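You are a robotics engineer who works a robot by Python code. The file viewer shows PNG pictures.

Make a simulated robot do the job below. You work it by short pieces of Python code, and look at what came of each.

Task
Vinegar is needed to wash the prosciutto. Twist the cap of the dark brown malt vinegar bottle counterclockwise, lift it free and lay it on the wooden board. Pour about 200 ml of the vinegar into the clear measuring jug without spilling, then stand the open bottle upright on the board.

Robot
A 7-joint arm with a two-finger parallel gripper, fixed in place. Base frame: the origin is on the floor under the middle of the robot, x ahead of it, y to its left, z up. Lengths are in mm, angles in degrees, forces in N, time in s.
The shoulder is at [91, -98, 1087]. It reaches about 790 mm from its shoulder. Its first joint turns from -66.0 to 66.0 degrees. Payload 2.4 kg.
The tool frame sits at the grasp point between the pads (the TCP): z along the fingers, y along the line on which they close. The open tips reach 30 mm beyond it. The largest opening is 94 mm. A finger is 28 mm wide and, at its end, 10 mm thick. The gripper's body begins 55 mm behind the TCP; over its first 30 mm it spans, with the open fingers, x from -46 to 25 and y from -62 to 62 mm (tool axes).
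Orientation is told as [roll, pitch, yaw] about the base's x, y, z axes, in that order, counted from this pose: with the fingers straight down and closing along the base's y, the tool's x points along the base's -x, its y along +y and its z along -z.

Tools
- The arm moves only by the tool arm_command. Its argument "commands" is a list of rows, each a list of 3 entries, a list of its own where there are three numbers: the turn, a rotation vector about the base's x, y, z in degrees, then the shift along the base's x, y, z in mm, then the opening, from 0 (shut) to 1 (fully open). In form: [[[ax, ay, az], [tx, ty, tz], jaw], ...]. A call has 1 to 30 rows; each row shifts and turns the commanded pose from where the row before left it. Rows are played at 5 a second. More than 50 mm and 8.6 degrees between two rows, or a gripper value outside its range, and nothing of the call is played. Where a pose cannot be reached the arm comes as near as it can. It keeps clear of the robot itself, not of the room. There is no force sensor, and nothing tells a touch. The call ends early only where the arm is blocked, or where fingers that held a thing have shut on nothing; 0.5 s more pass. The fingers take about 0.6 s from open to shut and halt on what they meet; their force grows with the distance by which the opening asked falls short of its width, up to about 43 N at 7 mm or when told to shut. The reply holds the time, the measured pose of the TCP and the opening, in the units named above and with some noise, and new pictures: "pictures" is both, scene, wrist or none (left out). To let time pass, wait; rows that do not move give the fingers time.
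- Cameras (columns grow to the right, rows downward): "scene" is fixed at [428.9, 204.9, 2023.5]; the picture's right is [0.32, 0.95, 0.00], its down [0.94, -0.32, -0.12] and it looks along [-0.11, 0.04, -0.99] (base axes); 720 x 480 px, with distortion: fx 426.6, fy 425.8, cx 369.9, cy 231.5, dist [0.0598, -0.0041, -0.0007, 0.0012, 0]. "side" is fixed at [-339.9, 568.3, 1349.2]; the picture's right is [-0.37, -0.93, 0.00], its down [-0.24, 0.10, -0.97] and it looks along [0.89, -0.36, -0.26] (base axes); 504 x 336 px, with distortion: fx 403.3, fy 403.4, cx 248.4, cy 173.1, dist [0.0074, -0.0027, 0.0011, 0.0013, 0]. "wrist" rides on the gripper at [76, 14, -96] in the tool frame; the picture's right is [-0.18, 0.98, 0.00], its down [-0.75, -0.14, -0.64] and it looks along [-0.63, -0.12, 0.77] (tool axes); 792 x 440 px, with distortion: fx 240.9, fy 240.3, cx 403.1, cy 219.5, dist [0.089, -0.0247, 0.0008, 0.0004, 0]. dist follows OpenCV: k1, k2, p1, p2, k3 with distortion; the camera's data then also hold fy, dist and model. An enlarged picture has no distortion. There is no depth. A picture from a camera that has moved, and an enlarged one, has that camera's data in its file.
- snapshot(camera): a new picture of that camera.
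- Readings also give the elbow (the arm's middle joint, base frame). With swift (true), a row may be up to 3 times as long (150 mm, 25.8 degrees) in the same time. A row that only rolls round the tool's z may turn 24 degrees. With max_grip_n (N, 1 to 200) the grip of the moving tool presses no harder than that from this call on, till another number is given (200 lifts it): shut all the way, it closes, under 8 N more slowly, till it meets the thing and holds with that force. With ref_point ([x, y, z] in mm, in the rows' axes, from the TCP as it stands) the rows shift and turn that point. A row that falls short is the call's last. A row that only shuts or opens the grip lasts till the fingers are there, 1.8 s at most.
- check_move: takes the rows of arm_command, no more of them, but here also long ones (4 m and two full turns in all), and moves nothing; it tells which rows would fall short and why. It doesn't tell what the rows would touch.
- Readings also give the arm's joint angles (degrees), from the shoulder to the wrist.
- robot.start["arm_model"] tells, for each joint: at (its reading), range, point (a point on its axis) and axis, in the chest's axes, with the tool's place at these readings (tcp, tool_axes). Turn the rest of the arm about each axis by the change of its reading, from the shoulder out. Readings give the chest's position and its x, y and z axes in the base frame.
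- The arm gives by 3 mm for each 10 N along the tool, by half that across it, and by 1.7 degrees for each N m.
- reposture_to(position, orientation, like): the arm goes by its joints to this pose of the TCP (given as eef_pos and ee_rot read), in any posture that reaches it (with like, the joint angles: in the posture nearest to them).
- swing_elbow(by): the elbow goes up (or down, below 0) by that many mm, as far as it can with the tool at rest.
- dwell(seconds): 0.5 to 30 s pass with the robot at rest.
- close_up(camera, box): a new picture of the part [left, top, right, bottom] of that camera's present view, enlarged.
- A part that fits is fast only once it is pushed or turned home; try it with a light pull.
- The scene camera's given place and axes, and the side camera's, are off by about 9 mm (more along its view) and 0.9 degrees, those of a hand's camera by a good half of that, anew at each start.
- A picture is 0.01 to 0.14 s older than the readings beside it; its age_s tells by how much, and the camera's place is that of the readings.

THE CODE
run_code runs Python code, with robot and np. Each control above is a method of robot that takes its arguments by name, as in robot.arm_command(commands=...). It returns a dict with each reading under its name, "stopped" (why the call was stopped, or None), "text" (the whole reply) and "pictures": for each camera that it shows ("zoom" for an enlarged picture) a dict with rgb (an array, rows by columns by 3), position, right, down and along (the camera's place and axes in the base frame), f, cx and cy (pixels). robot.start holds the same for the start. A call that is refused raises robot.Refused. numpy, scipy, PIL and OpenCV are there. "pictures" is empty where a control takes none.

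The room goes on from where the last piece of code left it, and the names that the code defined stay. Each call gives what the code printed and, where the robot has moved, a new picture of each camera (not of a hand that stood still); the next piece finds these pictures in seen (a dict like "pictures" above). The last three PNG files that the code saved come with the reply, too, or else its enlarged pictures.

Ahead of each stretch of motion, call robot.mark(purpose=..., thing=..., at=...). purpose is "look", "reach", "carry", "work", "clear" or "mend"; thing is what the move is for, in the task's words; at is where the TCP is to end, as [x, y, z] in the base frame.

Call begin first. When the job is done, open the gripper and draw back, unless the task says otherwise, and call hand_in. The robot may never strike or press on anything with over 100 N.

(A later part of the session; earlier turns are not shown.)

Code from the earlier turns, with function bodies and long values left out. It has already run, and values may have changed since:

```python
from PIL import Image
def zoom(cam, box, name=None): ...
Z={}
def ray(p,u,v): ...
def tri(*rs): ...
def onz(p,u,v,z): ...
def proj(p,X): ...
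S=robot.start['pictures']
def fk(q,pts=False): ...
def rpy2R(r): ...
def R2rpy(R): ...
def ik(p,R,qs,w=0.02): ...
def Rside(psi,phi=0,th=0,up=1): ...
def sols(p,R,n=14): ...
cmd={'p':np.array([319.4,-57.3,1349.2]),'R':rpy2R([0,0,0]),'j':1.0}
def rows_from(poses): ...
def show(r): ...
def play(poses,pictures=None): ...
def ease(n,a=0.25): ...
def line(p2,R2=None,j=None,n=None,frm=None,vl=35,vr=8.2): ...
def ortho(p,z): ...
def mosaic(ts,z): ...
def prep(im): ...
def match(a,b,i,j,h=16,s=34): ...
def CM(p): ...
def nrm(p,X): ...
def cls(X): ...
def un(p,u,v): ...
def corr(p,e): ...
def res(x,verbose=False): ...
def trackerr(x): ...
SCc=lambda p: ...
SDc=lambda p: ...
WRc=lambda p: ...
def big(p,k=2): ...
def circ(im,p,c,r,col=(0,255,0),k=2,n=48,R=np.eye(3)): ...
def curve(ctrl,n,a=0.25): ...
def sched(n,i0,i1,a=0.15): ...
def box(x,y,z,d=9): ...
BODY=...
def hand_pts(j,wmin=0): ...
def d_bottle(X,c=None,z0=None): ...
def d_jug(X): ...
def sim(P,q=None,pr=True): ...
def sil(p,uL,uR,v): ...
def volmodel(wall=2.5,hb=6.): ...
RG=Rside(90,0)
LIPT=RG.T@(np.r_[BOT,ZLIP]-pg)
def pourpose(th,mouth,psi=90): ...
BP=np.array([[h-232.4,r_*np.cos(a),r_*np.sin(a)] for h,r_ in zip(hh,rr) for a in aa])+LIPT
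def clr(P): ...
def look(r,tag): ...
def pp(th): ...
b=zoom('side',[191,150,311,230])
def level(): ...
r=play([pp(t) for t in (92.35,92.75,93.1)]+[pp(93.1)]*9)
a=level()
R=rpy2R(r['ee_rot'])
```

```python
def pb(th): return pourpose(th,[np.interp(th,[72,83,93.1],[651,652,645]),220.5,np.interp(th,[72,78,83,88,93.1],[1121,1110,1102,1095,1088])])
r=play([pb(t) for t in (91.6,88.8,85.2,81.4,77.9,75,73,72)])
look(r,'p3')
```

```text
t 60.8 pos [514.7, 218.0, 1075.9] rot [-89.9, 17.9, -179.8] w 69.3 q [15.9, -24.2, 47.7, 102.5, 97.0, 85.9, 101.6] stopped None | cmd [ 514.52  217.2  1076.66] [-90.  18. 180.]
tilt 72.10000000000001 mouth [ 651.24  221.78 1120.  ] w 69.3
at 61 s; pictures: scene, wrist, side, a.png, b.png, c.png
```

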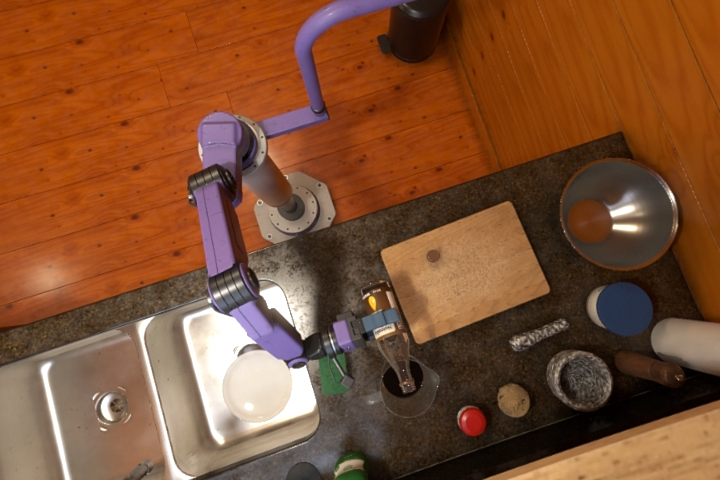

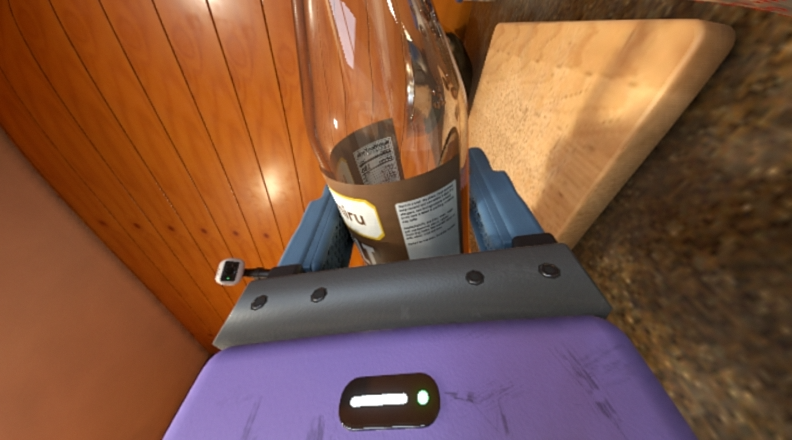

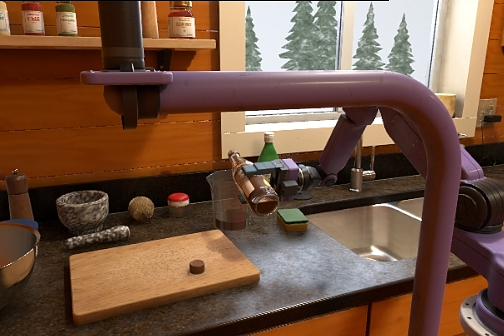

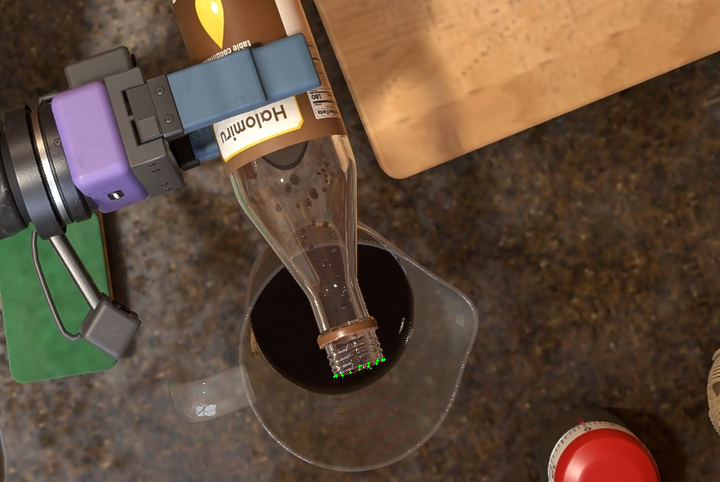

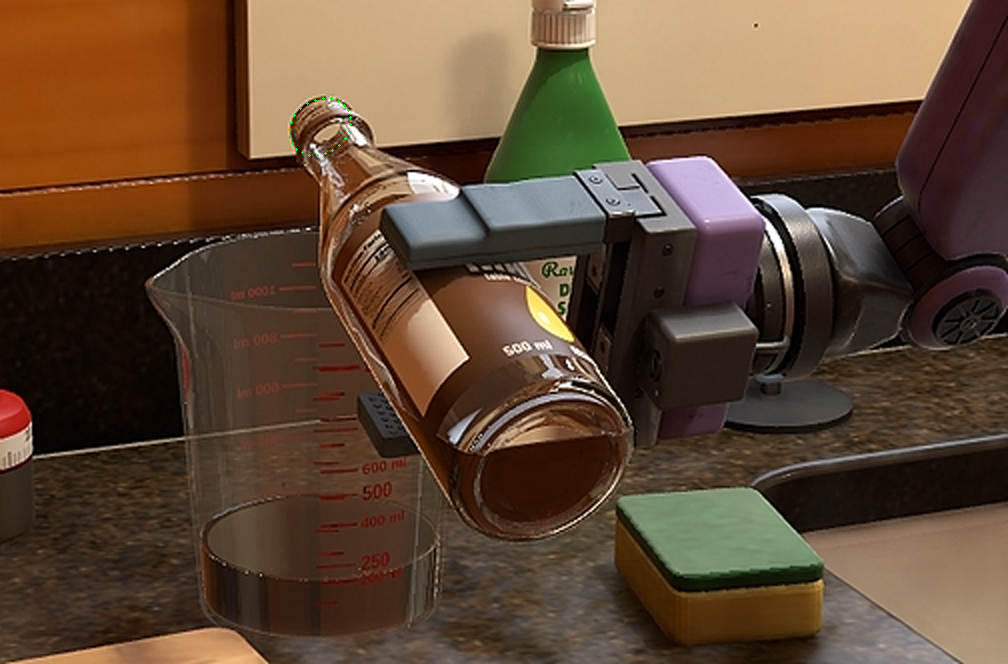

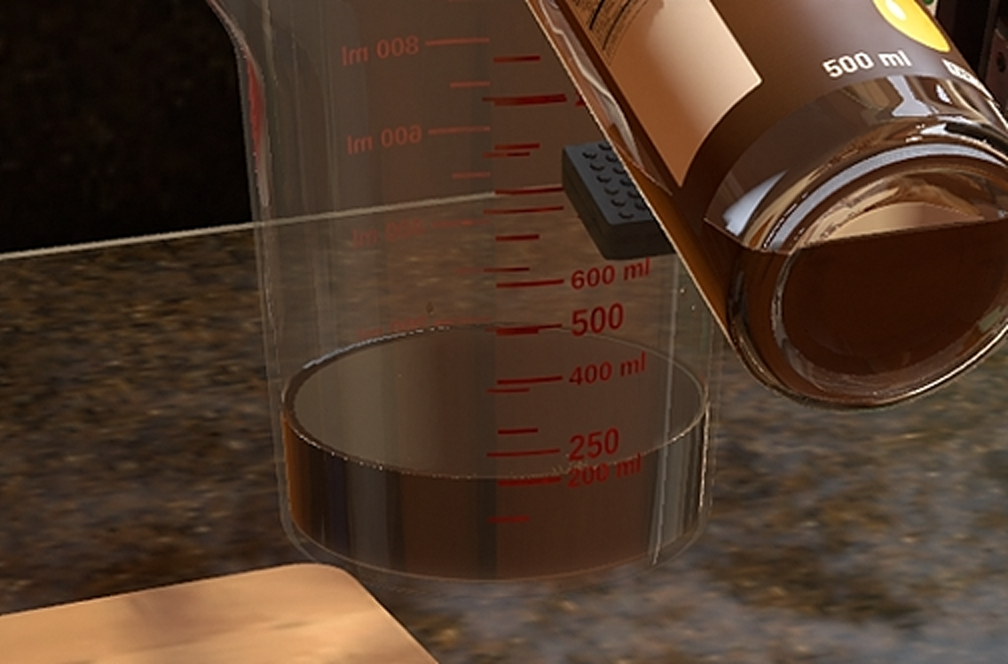

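```python
PL=np.array([485,345,1023.8]);n=23
X=curve([cmd['p'],[488,222,1080],[482,290,1082],[485,345,1075],PL],n,0.38);th=72*(1-sched(n,0,16,0.35))
PD=[(X[i],Rside(90,0,th[i]),0.) for i in range(n)];clr(PD)
mn=min(min(d_jug(BP@R.T+p),d_jug(np.vstack([BODY,hand_pts(j,70)])@R.T+p)) for p,R,j in PD);print(mn)
ck=robot.check_move(commands=rows_from(PD))['text'];print(ck);assert 'every row' in ck and mn>12
robot.mark(purpose='carry',thing='open malt vinegar bottle',at=PL.tolist())
r=play(PD)
R=rpy2R(r['ee_rot']);print('tilt',np.degrees(np.arccos(R[2,0])))
uv=proj(SDc(S['side']),[485,348,960])[0]
Z['d_low']=zoom('side',[int(uv[0]-42),int(uv[1]-30),int(uv[0]+42),int(uv[1]+26)]);Image.fromarray(big(Z['d_low'])).save('a.png')
Z['d_all']=zoom('side',[150,140,350,275]);Image.fromarray(big(Z['d_all'])).save('b.png')
Z['d_sc']=zoom('scene',[290,230,530,420],'c.png')
```

```text
[ 514.  217. 1077.] tilt 71.4 mouth [ 650.  221. 1123.] bottle-jug 17 hand-jug 17 low bottle 1017 hand 994
[ 512.  218. 1077.] tilt 69.5 mouth [ 646.  221. 1127.] bottle-jug 21 hand-jug 22 low bottle 1015 hand 993
[ 508.  219. 1077.] tilt 66.5 mouth [ 640.  222. 1135.] bottle-jug 26 hand-jug 29 low bottle 1012 hand 993
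[ 504.  221. 1078.] tilt 62.1 mouth [ 631.  225. 1145.] bottle-jug 34 hand-jug 40 low bottle 1008 hand 993
[ 499.  225. 1079.] tilt 56.6 mouth [ 619.  229. 1158.] bottle-jug 43 hand-jug 49 low bottle 1003 hand 993
[ 495.  231. 1079.] tilt 49.8 mouth [ 604.  235. 1172.] bottle-jug 53 hand-jug 50 low bottle 997 hand 995
[ 491.  240. 1080.] tilt 42.9 mouth [ 588.  243. 1185.] bottle-jug 63 hand-jug 47 low bottle 993 hand 997
[ 488.  250. 1080.] tilt 36.0 mouth [ 572.  253. 1196.] bottle-jug 72 hand-jug 45 low bottle 990 hand 1001
[ 486.  262. 1080.] tilt 29.1 mouth [ 556.  265. 1206.] bottle-jug 81 hand-jug 44 low bottle 987 hand 1005
[ 485.  274. 1080.] tilt 22.2 mouth [ 539.  277. 1213.] bottle-jug 89 hand-jug 46 low bottle 986 hand 1010
[ 484.  286. 1080.] tilt 15.4 mouth [ 522.  290. 1218.] bottle-jug 95 hand-jug 46 low bottle 986 hand 1016
[ 484.  299. 1079.] tilt 9.9 mouth [ 509.  302. 1220.] bottle-jug 101 hand-jug 45 low bottle 987 hand 1021
[ 484.  311. 1077.] tilt 5.5 mouth [ 498.  314. 1220.] bottle-jug 106 hand-jug 44 low bottle 987 hand 1024
[ 484.  323. 1073.] tilt 2.5 mouth [ 490.  326. 1217.] bottle-jug 111 hand-jug 43 low bottle 984 hand 1023
[ 484.  332. 1066.] tilt 0.6 mouth [ 486.  336. 1210.] bottle-jug 116 hand-jug 43 low bottle 978 hand 1018
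[ 485.  339. 1058.] tilt 0.0 mouth [ 485.  342. 1201.] bottle-jug 119 hand-jug 42 low bottle 970 hand 1010
[ 485.  342. 1049.] tilt 0.0 mouth [ 485.  345. 1193.] bottle-jug 121 hand-jug 42 low bottle 961 hand 1001
[ 485.  344. 1041.] tilt 0.0 mouth [ 485.  347. 1185.] bottle-jug 122 hand-jug 42 low bottle 954 hand 993
[ 485.  344. 1035.] tilt 0.0 mouth [ 485.  348. 1179.] bottle-jug 122 hand-jug 42 low bottle 947 hand 987
[ 485.  345. 1030.] tilt 0.0 mouth [ 485.  348. 1174.] bottle-jug 122 hand-jug 42 low bottle 942 hand 982
[ 485.  345. 1027.] tilt 0.0 mouth [ 485.  348. 1170.] bottle-jug 122 hand-jug 42 low bottle 939 hand 979
[ 485.  345. 1025.] tilt 0.0 mouth [ 485.  348. 1168.] bottle-jug 122 hand-jug 42 low bottle 937 hand 977
[ 485.  345. 1024.] tilt 0.0 mouth [ 485.  348. 1167.] bottle-jug 122 hand-jug 42 low bottle 936 hand 976
17.204945997985952
every row is in reach
t 65.7 pos [484.3, 347.2, 1024.7] rot [-46.3, 89.7, -136.6] w 69.3 q [10.2, -36.3, 56.5, 99.4, 114.1, 79.5, 22.1] stopped None | cmd [ 485.   345.  1023.8] [90. 90.  0.]
tilt 0.29999999999809657
at 66 s; pictures: scene, wrist, side, a.png, b.png, c.png
```

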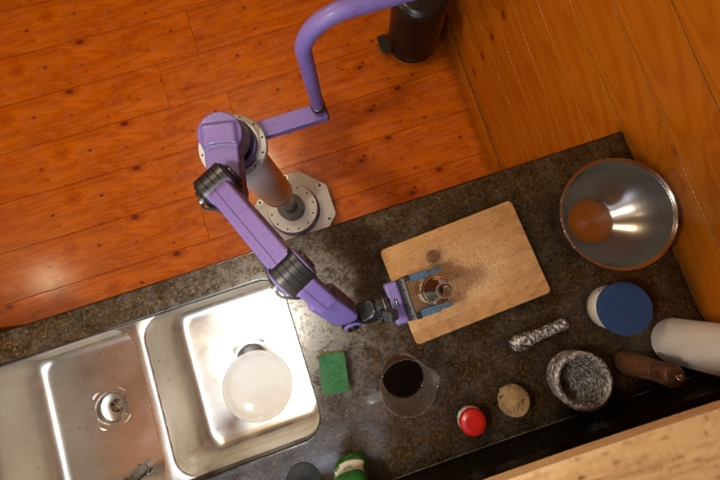

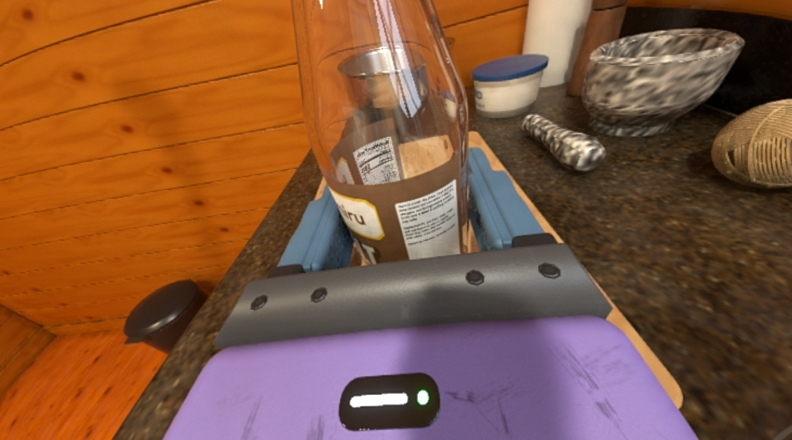

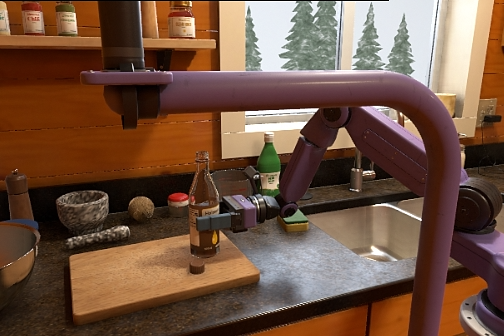

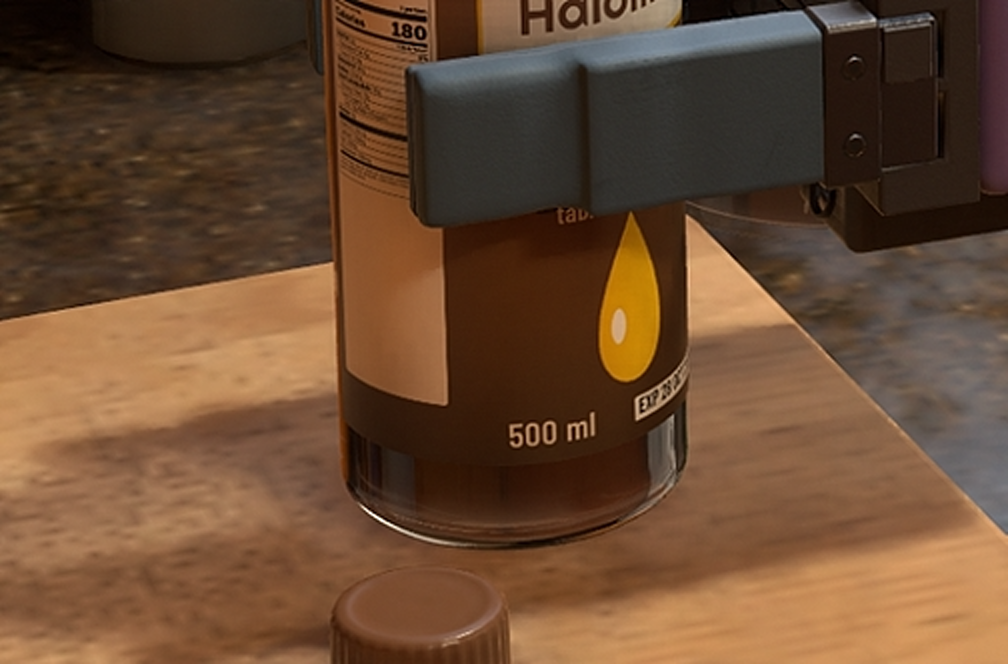

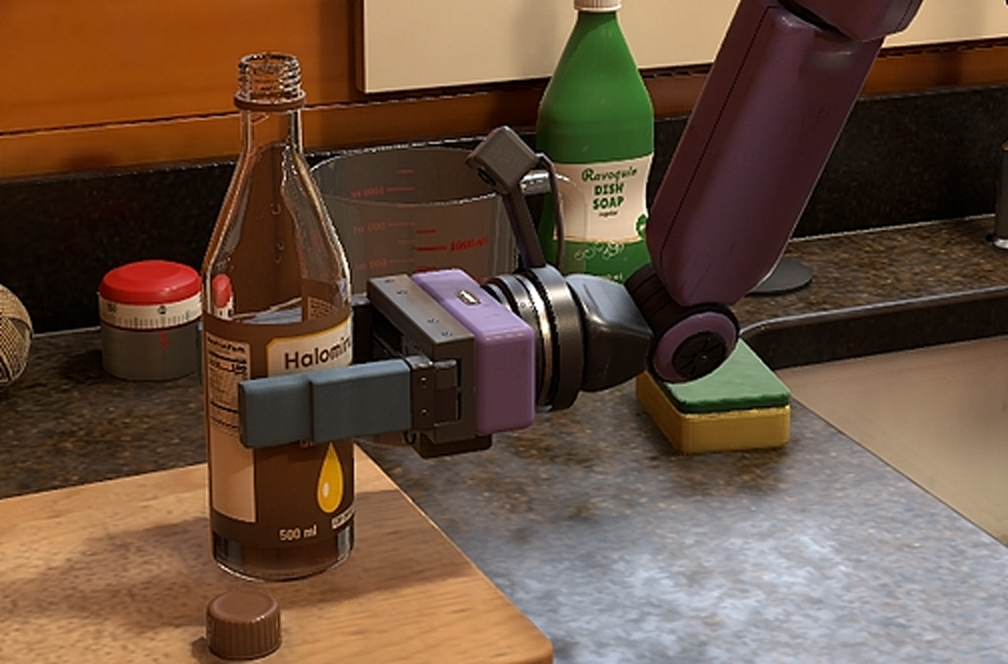

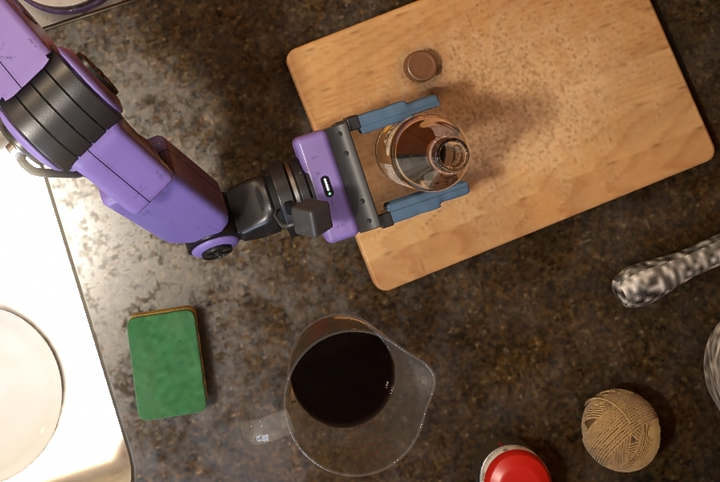

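```python
END=[455,170,1150]
X=curve([cmd['p'],[485,280,1026],[480,205,1045],END],11,0.3)
PE=[(cmd['p'],RG,1.0)]+[(x,RG,1.0) for x in X]
ck=robot.check_move(commands=rows_from(PE))['text'];print(ck);assert 'every row' in ck
robot.mark(purpose='clear',thing='open malt vinegar bottle',at=END)
r=play(PE)
Z['e_lv']=zoom('side',[191,182,275,238]);Image.fromarray(big(Z['e_lv'])).save('a.png')
Z['e_all']=zoom('side',[130,135,370,295]);Image.fromarray(big(Z['e_all'])).save('b.png')
Z['e_j']=zoom('scene',[350,345,470,425]);Z['e_sc']=zoom('scene',[330,240,510,360]);Z['e_sc2']=zoom('scene',[330,300,450,380])
Image.fromarray(np.vstack([np.hstack([Z['sc_j']['rgb'],Z['e_j']['rgb']]),np.hstack([Z['e_sc']['rgb'],Z['e_sc2']['rgb']])])).save('c.png')
```

```text
every row is in reach
t 68.9 pos [455.3, 169.3, 1149.8] rot [-36.0, 89.7, -126.2] w 93.8 q [29.1, -35.5, 29.7, 116.6, 95.3, 86.2, 33.7] stopped None | cmd [ 455.  170. 1150.] [90. 90.  0.]
at 69 s; pictures: scene, wrist, side, a.png, b.png, c.png
```

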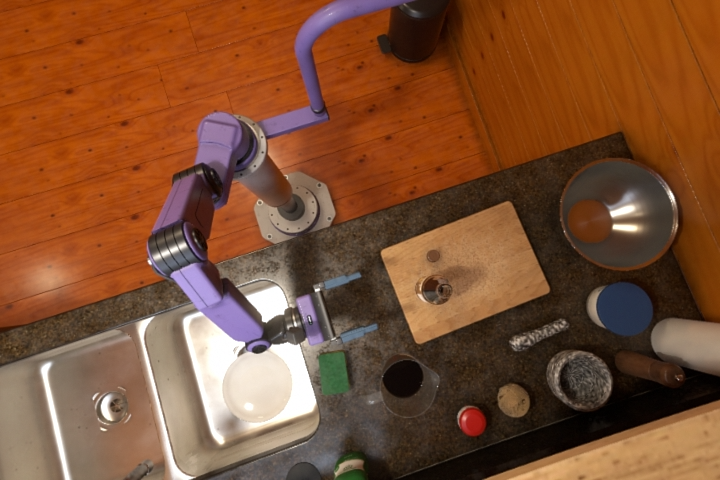

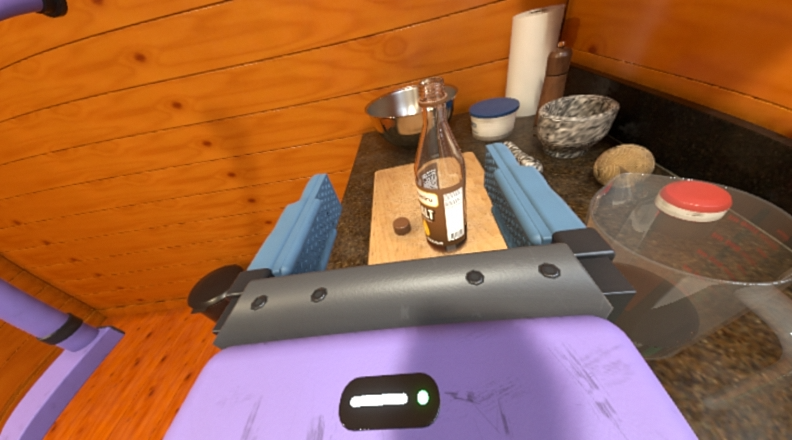

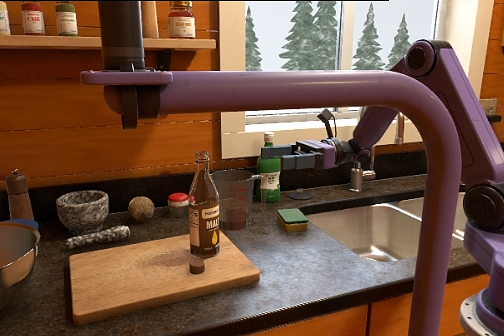

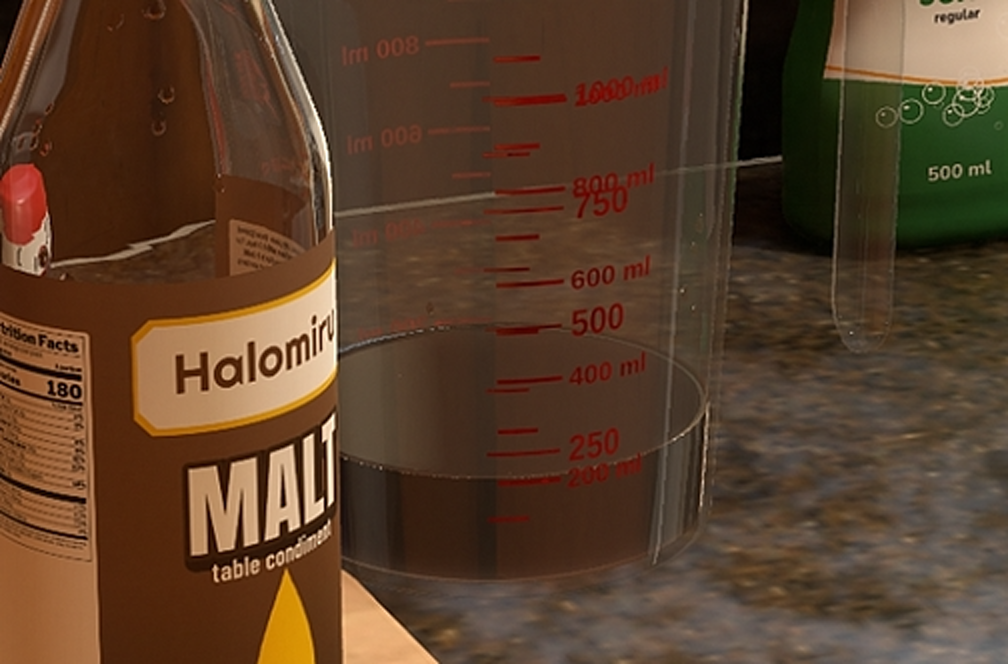

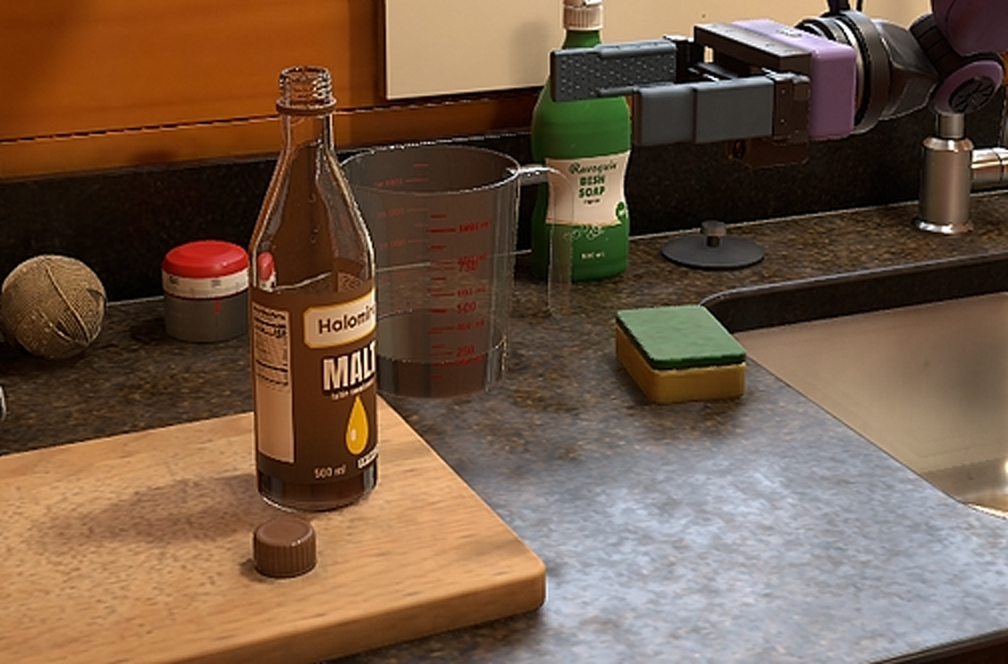

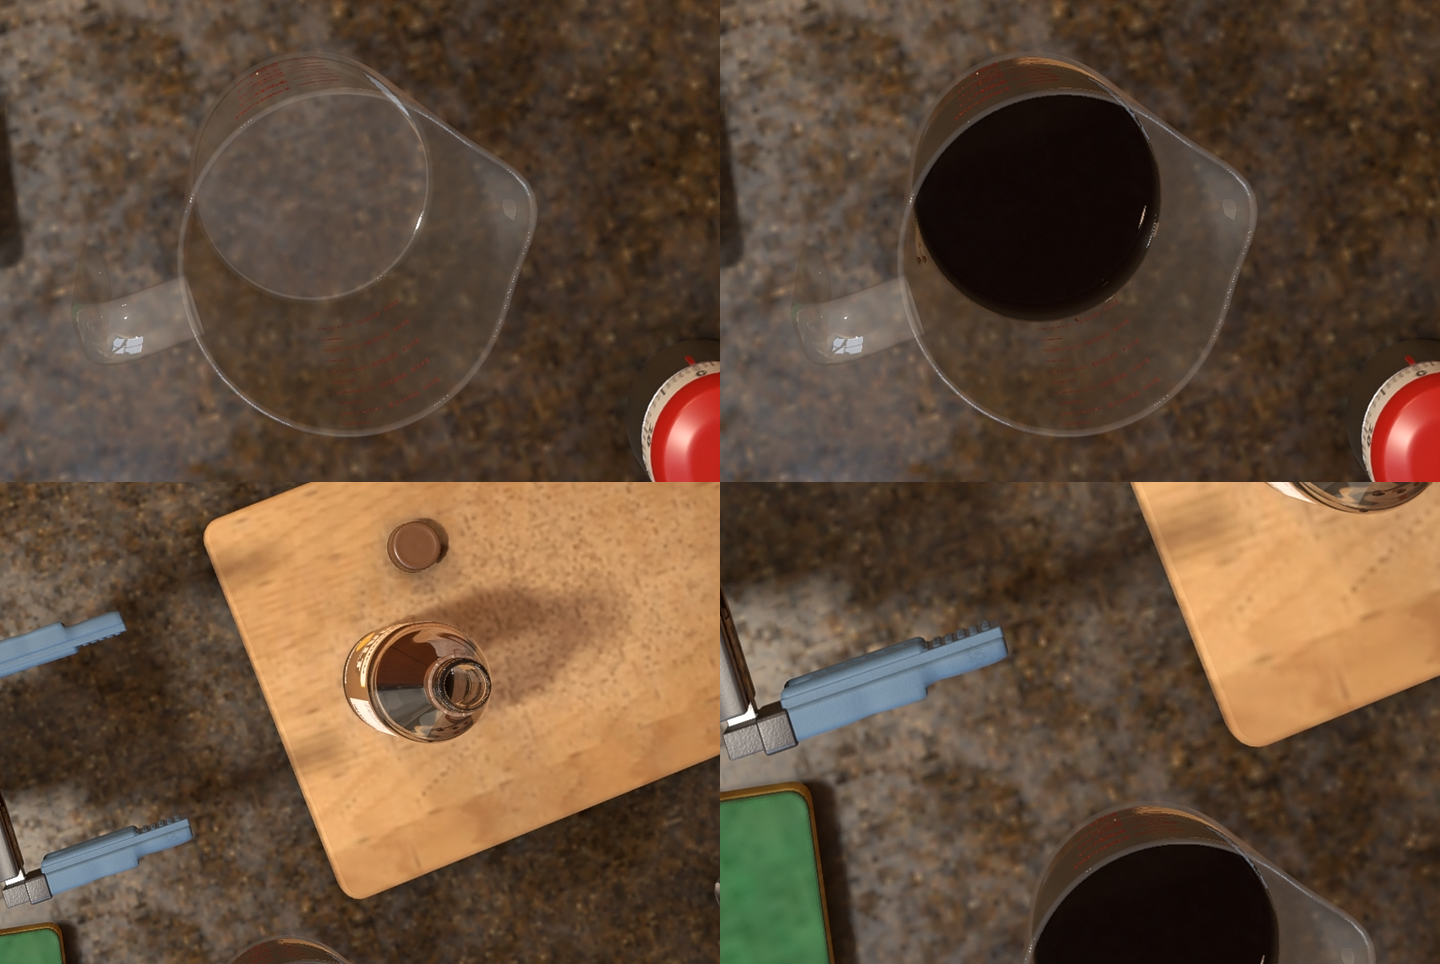

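Request:
hand_in()

```text
Handed in.
```

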